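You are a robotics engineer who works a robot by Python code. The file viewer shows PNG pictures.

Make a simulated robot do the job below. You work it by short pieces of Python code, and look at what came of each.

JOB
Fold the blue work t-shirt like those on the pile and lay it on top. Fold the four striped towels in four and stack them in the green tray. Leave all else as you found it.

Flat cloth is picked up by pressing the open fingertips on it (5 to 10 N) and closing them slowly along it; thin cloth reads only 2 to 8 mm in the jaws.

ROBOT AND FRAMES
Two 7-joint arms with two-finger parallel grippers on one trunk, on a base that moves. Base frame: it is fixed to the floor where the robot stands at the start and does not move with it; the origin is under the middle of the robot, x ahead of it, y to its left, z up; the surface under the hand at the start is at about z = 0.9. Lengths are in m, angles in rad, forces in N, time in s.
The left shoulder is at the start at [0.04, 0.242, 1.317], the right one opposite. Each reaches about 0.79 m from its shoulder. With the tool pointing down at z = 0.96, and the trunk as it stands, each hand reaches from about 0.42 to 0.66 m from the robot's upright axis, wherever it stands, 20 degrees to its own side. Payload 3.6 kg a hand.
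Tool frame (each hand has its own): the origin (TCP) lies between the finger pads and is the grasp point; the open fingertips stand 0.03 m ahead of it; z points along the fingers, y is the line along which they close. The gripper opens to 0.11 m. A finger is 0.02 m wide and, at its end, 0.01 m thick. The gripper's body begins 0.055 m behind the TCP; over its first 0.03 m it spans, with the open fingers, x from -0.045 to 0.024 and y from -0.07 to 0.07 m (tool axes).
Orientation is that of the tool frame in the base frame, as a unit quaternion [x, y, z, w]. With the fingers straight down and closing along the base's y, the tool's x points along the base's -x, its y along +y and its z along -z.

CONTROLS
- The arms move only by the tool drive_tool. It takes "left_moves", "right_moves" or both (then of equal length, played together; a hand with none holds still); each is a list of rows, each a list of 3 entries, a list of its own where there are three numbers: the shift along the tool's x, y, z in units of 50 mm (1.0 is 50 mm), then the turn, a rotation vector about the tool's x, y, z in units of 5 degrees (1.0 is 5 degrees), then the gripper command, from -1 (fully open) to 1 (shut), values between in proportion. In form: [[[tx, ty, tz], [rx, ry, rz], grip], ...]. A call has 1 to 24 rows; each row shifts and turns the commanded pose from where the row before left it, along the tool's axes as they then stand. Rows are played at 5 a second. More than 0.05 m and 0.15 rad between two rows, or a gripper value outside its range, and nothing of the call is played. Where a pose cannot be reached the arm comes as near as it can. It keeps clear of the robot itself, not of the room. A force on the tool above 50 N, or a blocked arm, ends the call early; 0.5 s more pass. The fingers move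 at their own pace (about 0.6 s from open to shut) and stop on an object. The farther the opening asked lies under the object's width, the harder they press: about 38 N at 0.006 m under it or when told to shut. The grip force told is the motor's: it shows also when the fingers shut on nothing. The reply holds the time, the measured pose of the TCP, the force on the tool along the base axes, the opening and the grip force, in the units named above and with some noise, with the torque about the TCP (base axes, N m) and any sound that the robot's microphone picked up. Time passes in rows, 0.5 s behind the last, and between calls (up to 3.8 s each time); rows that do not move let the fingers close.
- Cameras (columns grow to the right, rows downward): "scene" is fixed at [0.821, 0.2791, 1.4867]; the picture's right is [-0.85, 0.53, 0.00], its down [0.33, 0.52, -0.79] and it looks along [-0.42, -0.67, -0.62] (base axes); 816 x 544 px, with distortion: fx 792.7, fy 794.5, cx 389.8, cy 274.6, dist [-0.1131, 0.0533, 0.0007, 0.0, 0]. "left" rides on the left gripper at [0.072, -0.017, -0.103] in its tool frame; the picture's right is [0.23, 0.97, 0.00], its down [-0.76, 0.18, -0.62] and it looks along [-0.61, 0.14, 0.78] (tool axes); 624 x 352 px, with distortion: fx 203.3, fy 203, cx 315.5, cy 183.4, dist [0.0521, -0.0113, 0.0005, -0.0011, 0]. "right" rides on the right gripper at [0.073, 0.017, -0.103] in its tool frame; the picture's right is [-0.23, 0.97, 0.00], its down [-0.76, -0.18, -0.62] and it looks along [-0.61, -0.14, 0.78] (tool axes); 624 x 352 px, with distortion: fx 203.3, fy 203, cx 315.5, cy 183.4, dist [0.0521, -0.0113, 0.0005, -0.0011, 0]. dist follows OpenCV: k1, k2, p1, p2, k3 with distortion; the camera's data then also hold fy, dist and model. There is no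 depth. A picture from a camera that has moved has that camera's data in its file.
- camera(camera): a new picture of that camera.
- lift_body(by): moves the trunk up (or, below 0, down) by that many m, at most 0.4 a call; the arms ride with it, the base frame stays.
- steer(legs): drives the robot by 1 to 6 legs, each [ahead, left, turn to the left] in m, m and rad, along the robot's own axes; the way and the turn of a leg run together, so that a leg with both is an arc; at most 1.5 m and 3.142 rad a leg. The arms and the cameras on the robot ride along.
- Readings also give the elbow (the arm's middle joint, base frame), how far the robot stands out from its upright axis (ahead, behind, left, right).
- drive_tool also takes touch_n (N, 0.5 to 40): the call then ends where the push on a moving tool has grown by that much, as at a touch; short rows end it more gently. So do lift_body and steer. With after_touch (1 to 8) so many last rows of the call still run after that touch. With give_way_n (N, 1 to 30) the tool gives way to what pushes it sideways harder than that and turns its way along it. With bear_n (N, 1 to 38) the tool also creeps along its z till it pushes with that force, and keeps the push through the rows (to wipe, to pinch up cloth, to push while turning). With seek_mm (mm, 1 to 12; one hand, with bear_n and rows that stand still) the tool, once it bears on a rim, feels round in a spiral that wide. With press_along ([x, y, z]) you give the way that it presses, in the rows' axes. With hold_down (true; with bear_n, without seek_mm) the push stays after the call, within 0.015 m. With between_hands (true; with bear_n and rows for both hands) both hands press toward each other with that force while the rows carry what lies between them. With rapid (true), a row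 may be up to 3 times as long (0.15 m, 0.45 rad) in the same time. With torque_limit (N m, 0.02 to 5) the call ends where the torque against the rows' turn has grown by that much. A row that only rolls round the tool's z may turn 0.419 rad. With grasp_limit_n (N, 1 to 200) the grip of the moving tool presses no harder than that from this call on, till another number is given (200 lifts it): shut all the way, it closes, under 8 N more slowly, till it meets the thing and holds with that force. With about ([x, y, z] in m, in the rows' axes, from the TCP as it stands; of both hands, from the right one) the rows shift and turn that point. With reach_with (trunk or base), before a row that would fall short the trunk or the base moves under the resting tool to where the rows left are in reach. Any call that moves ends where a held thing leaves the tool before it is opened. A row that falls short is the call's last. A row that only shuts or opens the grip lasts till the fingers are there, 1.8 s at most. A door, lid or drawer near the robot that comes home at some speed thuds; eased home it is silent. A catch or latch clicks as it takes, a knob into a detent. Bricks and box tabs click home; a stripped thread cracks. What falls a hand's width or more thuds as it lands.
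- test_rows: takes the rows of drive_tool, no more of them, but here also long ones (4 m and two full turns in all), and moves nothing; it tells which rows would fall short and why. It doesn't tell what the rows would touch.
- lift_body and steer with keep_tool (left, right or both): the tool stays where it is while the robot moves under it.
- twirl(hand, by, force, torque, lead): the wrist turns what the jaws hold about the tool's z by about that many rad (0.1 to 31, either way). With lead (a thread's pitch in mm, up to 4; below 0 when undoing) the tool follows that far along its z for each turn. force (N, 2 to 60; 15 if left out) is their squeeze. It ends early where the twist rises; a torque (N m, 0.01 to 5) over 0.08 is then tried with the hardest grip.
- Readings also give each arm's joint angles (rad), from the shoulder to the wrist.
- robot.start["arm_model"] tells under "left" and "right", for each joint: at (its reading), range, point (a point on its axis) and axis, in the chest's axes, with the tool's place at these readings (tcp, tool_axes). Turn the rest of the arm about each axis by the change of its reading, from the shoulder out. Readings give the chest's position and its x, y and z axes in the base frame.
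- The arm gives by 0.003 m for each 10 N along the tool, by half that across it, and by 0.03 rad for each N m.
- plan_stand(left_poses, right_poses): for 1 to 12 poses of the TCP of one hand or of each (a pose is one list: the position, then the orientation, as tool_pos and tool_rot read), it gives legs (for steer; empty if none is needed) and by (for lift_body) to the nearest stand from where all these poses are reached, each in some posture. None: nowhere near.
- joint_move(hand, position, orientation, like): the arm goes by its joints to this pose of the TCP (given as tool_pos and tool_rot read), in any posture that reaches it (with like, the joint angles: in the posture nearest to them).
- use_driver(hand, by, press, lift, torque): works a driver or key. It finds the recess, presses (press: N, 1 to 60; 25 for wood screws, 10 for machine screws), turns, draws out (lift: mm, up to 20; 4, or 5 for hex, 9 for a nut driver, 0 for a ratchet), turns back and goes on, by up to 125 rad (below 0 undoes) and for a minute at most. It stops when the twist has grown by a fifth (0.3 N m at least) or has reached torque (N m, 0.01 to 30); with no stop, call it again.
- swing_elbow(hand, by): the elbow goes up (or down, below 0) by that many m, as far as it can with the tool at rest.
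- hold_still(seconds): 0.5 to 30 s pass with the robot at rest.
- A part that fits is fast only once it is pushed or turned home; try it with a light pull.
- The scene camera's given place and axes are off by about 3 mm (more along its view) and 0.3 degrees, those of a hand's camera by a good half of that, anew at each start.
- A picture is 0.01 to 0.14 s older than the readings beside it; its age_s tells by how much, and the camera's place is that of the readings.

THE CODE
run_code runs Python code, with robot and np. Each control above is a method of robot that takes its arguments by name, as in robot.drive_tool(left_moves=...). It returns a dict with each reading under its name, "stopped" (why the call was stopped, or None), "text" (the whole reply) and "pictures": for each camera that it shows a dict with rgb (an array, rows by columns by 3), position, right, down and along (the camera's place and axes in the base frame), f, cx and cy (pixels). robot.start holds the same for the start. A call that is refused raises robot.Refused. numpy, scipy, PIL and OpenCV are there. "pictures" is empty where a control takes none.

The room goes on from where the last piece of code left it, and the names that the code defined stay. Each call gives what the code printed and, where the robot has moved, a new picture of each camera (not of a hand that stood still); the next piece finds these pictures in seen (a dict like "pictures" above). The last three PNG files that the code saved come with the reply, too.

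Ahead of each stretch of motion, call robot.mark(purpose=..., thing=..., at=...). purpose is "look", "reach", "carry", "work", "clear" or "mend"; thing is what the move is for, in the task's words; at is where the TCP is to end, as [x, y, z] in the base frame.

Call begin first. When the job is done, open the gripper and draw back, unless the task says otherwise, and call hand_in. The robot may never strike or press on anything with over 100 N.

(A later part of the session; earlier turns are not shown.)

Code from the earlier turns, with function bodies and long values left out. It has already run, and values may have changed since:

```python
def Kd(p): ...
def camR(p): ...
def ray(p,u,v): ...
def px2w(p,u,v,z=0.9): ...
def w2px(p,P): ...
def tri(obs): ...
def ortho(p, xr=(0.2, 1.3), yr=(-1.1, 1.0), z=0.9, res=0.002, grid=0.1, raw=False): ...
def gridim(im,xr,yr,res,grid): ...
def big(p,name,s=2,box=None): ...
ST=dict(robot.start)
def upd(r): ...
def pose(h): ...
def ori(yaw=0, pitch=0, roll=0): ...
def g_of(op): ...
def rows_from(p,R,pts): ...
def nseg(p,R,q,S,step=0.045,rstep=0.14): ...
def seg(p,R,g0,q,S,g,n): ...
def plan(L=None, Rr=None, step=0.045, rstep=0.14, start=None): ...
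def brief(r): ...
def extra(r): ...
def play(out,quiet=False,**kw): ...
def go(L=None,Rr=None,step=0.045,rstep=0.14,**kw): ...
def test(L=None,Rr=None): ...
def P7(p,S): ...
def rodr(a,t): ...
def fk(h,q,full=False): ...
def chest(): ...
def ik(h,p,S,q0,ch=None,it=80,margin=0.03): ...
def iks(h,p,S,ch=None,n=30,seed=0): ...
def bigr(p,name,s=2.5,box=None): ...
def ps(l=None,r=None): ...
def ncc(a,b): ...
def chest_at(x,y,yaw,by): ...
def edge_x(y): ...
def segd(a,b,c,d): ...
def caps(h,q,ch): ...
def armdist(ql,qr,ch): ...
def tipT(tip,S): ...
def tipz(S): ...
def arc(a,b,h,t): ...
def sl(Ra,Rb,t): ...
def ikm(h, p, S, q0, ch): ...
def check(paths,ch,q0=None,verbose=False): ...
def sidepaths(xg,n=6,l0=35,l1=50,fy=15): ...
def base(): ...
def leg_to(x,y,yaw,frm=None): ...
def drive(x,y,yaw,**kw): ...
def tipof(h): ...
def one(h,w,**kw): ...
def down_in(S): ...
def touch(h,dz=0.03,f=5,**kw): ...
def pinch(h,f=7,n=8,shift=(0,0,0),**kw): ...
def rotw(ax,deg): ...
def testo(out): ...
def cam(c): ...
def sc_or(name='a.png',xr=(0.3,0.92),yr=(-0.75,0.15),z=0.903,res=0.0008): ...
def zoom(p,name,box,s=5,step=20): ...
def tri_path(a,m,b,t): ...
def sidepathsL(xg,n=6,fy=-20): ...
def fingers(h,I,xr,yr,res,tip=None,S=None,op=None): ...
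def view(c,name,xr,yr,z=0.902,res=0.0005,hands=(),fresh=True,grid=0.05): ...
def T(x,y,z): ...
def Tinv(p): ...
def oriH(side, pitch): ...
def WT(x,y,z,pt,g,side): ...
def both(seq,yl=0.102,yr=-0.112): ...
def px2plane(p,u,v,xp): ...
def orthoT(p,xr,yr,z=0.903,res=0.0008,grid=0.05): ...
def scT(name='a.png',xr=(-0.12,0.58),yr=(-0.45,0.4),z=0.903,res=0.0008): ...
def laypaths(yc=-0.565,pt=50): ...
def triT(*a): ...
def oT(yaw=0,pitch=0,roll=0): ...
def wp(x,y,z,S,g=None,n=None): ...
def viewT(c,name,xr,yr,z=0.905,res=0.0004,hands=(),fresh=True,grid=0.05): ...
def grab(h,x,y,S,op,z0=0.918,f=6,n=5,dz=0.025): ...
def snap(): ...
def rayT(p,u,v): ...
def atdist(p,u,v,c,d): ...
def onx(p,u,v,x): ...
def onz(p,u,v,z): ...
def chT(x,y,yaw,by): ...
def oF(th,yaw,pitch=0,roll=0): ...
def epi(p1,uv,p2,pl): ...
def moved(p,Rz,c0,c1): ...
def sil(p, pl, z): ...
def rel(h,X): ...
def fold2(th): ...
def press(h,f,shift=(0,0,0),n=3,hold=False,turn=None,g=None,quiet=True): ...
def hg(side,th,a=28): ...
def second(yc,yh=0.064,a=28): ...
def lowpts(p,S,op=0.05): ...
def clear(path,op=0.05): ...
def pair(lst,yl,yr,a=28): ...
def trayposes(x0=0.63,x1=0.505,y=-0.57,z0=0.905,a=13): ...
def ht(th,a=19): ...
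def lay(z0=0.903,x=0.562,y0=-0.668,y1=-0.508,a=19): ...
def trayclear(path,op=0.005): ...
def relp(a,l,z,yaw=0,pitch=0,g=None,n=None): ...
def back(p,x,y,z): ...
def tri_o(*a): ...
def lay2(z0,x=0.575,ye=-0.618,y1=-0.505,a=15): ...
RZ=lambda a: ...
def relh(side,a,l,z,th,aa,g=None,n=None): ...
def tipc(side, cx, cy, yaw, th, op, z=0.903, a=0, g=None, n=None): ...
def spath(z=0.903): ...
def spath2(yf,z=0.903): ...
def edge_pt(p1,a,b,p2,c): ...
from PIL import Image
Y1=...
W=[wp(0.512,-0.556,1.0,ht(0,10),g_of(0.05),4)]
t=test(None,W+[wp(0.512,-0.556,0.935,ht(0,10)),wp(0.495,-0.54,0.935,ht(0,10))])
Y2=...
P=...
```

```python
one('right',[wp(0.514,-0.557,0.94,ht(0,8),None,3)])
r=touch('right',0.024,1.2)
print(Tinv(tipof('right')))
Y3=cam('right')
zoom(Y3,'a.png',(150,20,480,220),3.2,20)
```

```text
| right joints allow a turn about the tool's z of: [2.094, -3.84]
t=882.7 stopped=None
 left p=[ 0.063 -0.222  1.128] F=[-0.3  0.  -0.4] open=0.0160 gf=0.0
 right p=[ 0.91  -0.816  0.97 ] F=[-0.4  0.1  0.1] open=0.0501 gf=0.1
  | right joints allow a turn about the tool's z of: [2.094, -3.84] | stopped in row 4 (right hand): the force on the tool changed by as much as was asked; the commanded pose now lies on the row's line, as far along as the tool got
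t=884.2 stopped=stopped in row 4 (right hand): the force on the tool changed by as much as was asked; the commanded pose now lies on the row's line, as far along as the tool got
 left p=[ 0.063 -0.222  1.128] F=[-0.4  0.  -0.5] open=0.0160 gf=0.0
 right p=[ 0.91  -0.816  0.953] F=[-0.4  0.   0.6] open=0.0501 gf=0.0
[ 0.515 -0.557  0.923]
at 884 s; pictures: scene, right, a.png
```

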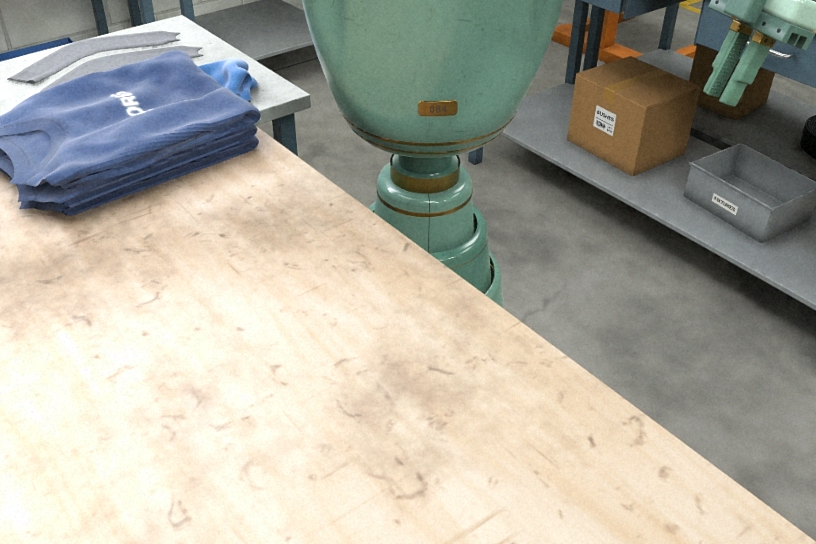

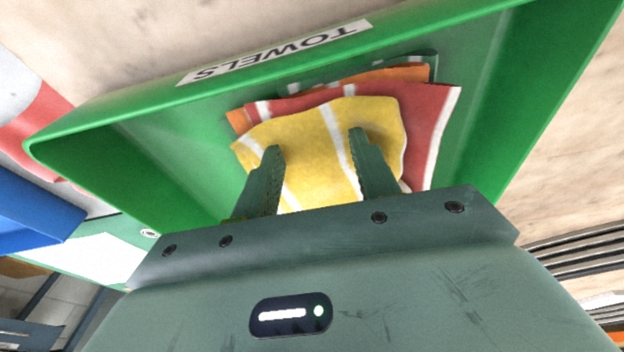

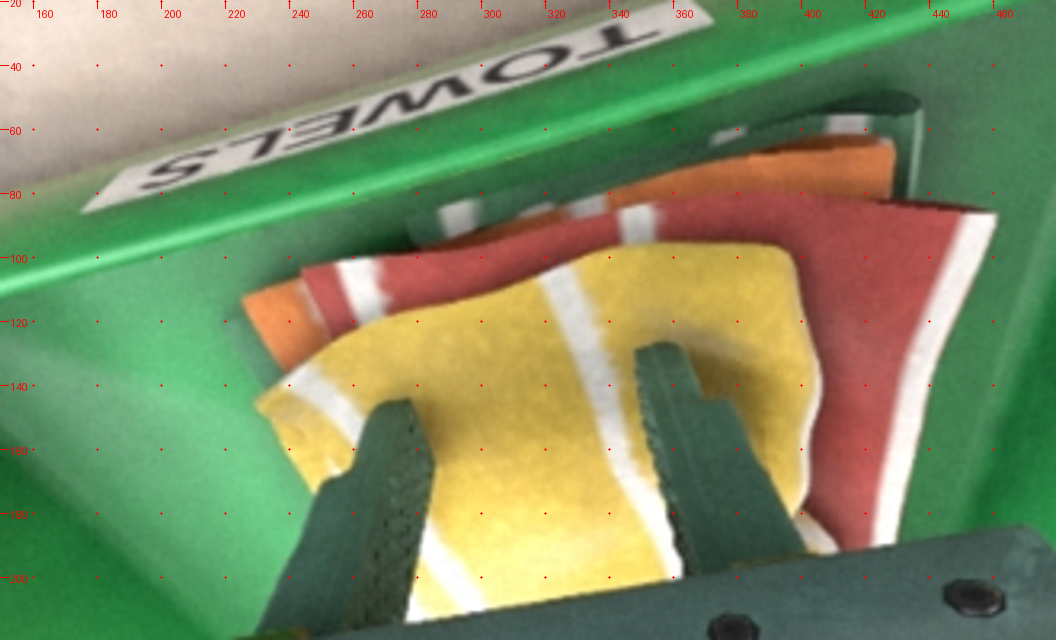

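```python
robot.mark(purpose='work',thing='yellow striped towel (smooth it flat on the stack)',at=[float(v) for v in tipT(T(0.501,-0.540,0.923),ht(0,8))])
one('right',[wp(0.501,-0.540,0.923,RZ(3)*ht(0,8),None,5)])
print(Tinv(tipof('right')))
Y4=cam('right')
zoom(Y4,'a.png',(150,20,480,220),3.2,20)
```

```text
| right joints allow a turn about the tool's z of: [2.094, -3.84]
t=885.5 stopped=None
 left p=[ 0.063 -0.222  1.128] F=[-0.3 -0.1 -0.5] open=0.0160 gf=0.0
 right p=[ 0.894 -0.8    0.953] F=[ 0.  -0.5  0.9] open=0.0501 gf=0.0
[ 0.5   -0.54   0.924]
at 887 s; pictures: scene, right, a.png
```

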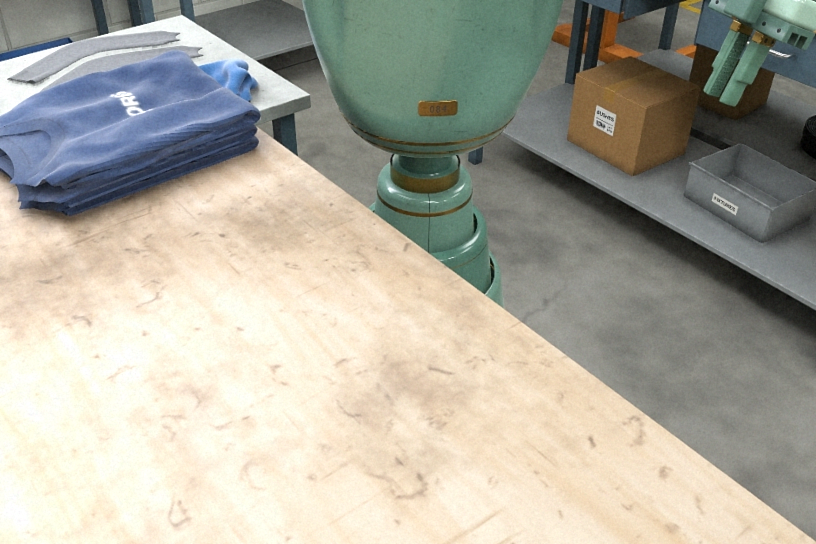

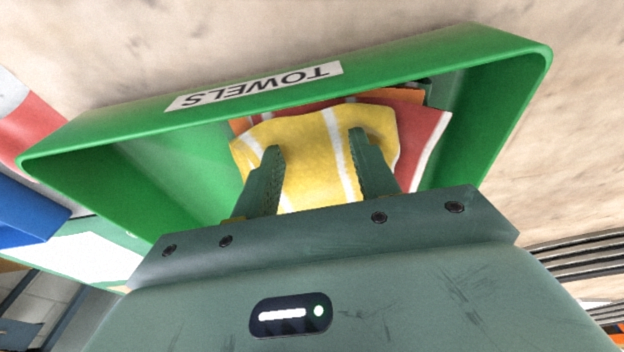

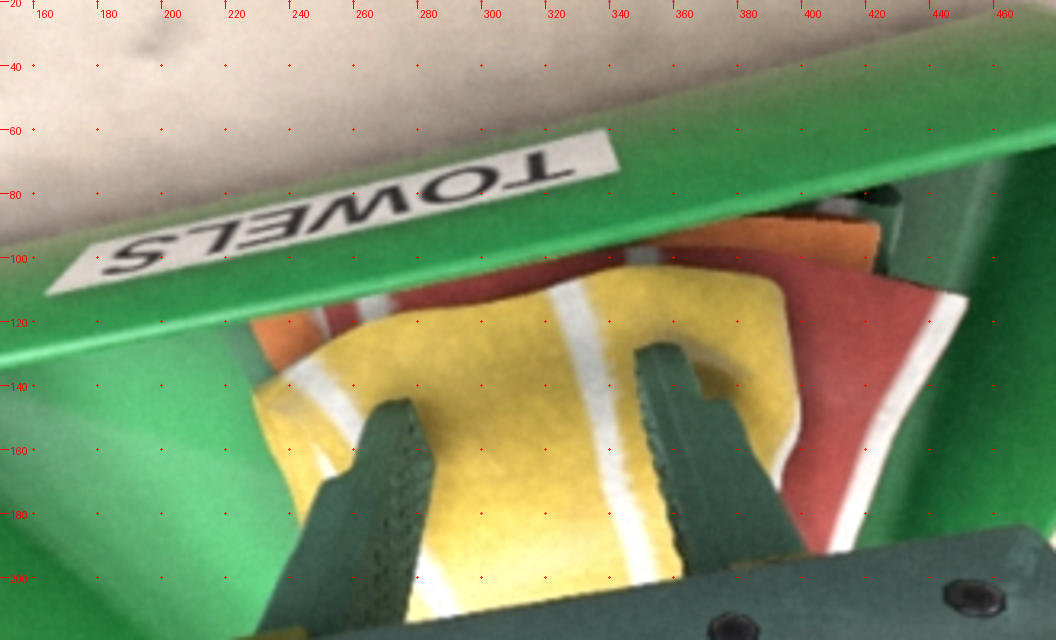

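```python
robot.mark(purpose='clear',thing='towel stack (lift off)',at=[float(v) for v in tipT(T(0.515,-0.55,1.07),ht(0,10))])
one('right',[wp(0.501,-0.540,0.96,RZ(3)*ht(0,8),None,2),wp(0.515,-0.55,1.07,ht(0,10),None,3)])
print(Tinv(tipof('right')))
Y5=cam('right')
zoom(Y5,'a.png',(190,0,470,190),3.7,20)
orthoT(Y5,(0.42,0.72),(-0.75,-0.4),0.93,0.0005).save('b.png')
```

```text
| right joints allow a turn about the tool's z of: [1.745, -4.189]
t=889.0 stopped=None
 left p=[ 0.063 -0.222  1.128] F=[-0.3 -0.2 -0.4] open=0.0160 gf=0.1
 right p=[ 0.91  -0.809  1.1  ] F=[-0.2  0.1  0.2] open=0.0501 gf=0.1
[ 0.516 -0.551  1.07 ]
at 889 s; pictures: scene, right, a.png, b.png
```

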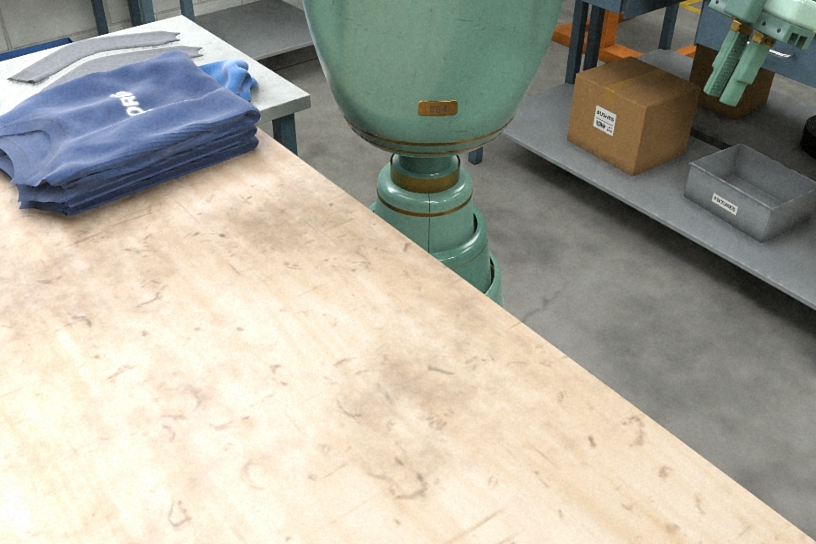

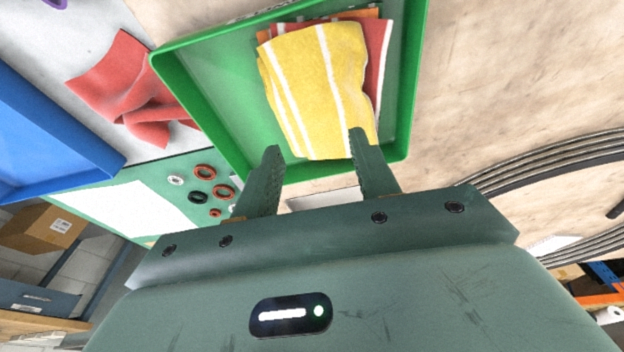

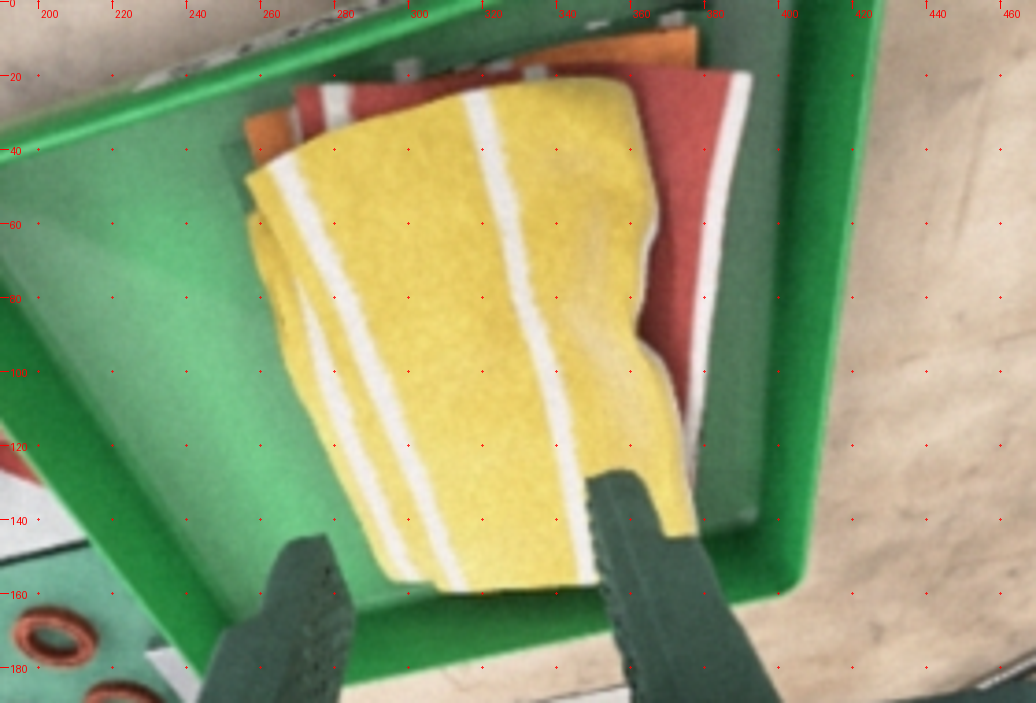

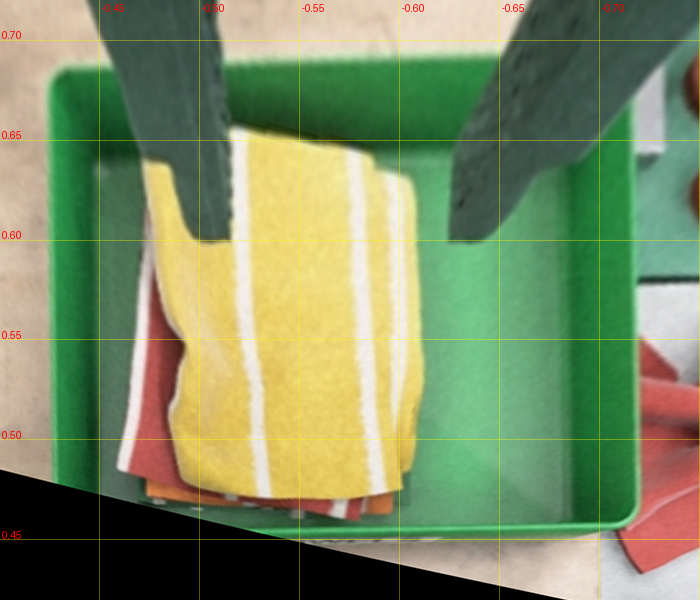

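```python
Sf=RZ(-35)*hg(-1,4,12)
robot.mark(purpose='clear',thing='towel stack and shirt pile (hands clear)',at=[float(v) for v in tipT(T(0.22,-0.25,1.17),Sf)])
Rr=[wp(0.45,-0.47,1.14,RZ(-72)*hg(-1,2,11),g_of(0.08)),wp(0.22,-0.25,1.17,Sf,-1)]
pl,Sl=pose('left')
L=[(pl,Sl,g_of(0.06)),(pl,Sl,-1)]
t=test(L,Rr)
if 'every row' in t['text']:
    go(L,Rr)
    print(Tinv(tipof('left')),Tinv(tipof('right')),ST['right_elbow'] if 'right_elbow' in ST else '')
    s=cam('scene')
    zoom(s,'a.png',(0,10,330,240),3.2,40)
    try:
        s0=robot.start['pictures']['scene']
        Image.fromarray(np.vstack([s0['rgb'],s['rgb']])).save('b.png')
    except Exception as e: print(e)
```

```text
every row is in reach
  | left joints allow a turn about the tool's z of: [3.84, -2.967] | right joints allow a turn about the tool's z of: [1.396, -5.236]
t=891.7 stopped=None
 left p=[ 0.064 -0.222  1.129] F=[-0.3 -0.1 -0.6] open=0.1100 gf=0.0
 right p=[ 0.59  -0.538  1.199] F=[-0.2 -0.1  0.2] open=0.1100 gf=0.1
[-0.271  0.105  1.1  ] [ 0.22  -0.249  1.17 ] [0.661, -0.8121, 1.275]
at 892 s; pictures: scene, right, left, a.png, b.png
```

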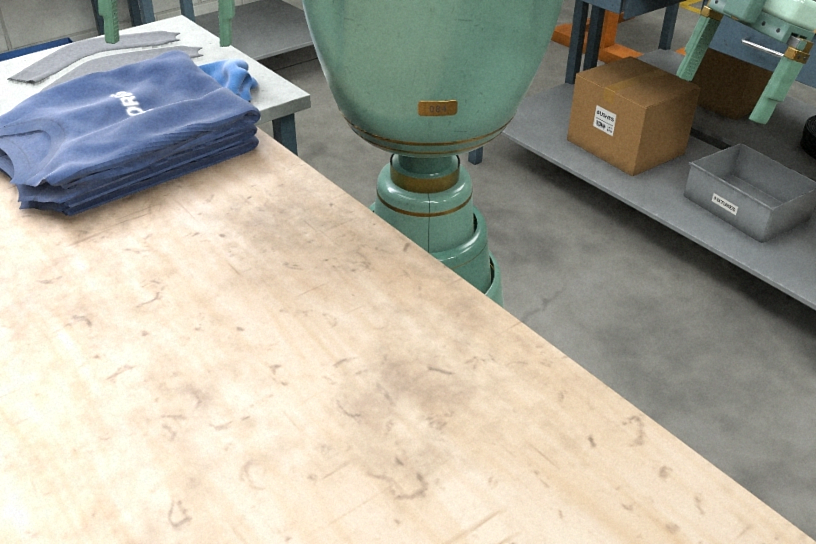

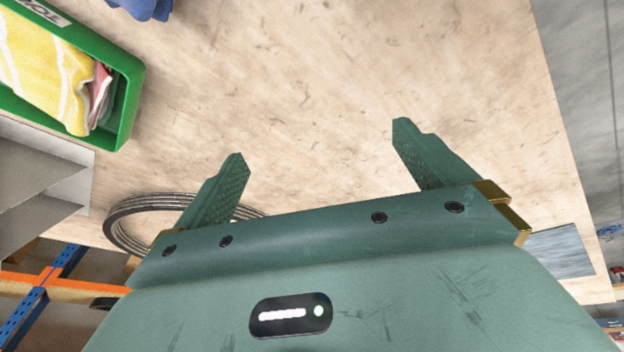

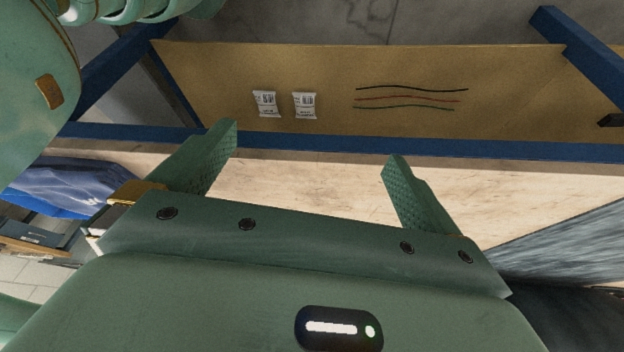

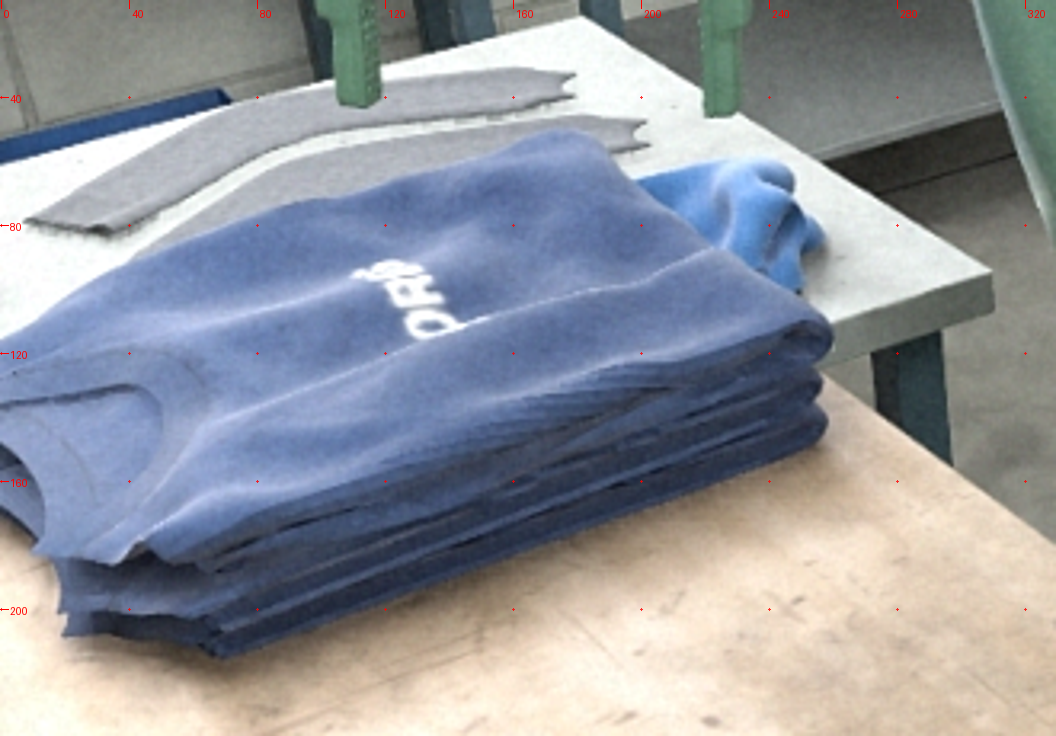

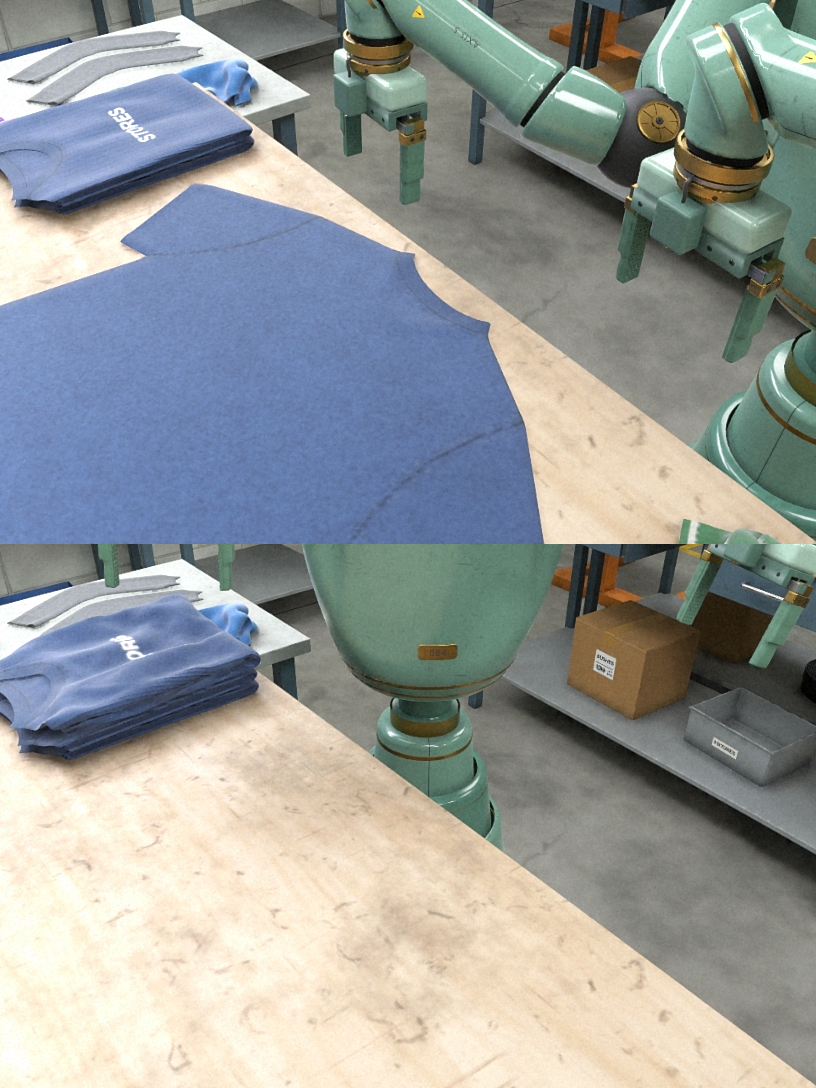

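```python
r_=cam('right')
zoom(r_,'a.png',(0,0,180,170),5.5,40)
```

```text
at 892 s; pictures: a.png
```

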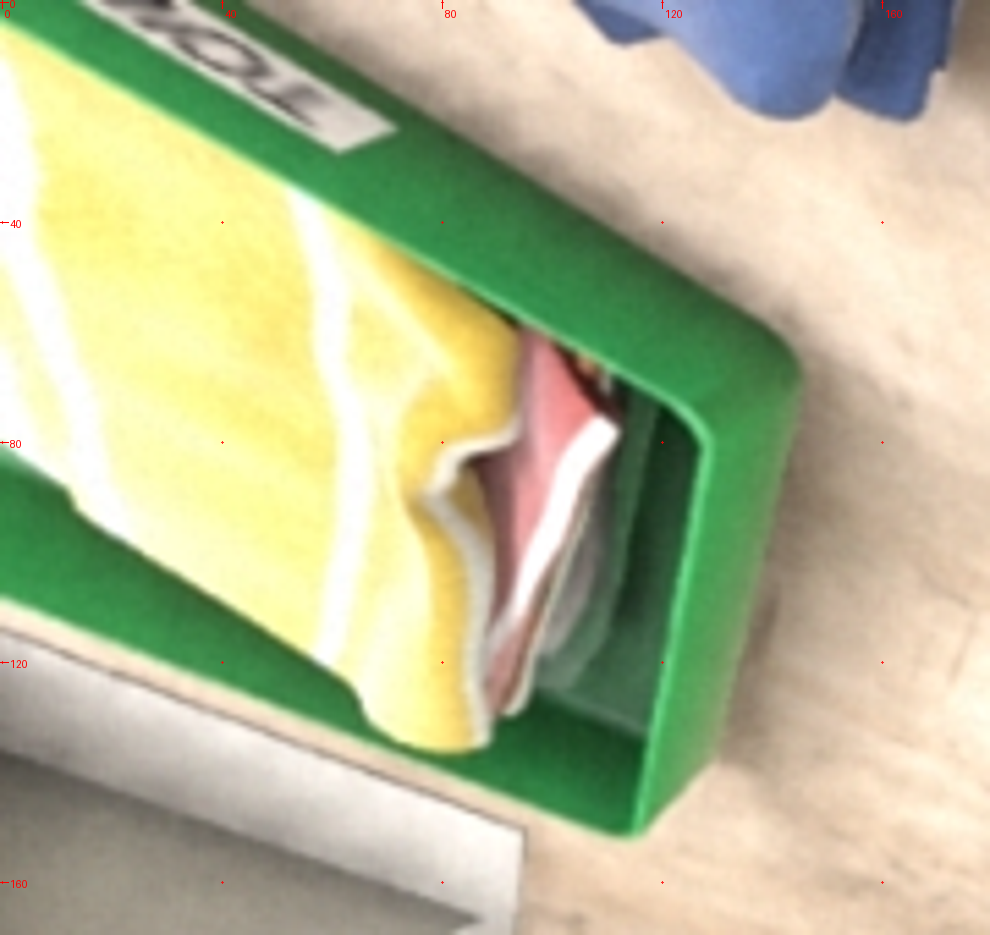

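```python
Y6=r_
print('pucker');triT((Y5,362,91),(Y6,79,88))
print('fold near pucker');triT((Y5,367,58),(Y6,93,78))
print('red near fold corner');triT((Y5,392.5,19.5),(Y6,112,78))
for z in (0.93,0.94,0.95,0.96): print(z,onz(Y6,79,88,z).round(3),onz(Y5,362,91,z).round(3),onz(Y6,87,134,z).round(3))
```

```text
pucker
[ 0.542 -0.494  0.945] [0.5 0.4]
fold near pucker
[ 0.513 -0.484  0.935] [2.2 1.9]
red near fold corner
[ 0.485 -0.459  0.941] [3.3 2.5]
0.93 [ 0.561 -0.502  0.93 ] [ 0.549 -0.492  0.93 ] [ 0.683 -0.488  0.93 ]
0.94 [ 0.549 -0.496  0.94 ] [ 0.544 -0.493  0.94 ] [ 0.667 -0.483  0.94 ]
0.95 [ 0.537 -0.491  0.95 ] [ 0.539 -0.495  0.95 ] [ 0.652 -0.478  0.95 ]
0.96 [ 0.525 -0.486  0.96 ] [ 0.534 -0.497  0.96 ] [ 0.637 -0.473  0.96 ]
at 892 s; pictures: none, as the robot has not moved
```

Request:
hand_in()

```text
Handed in.
```

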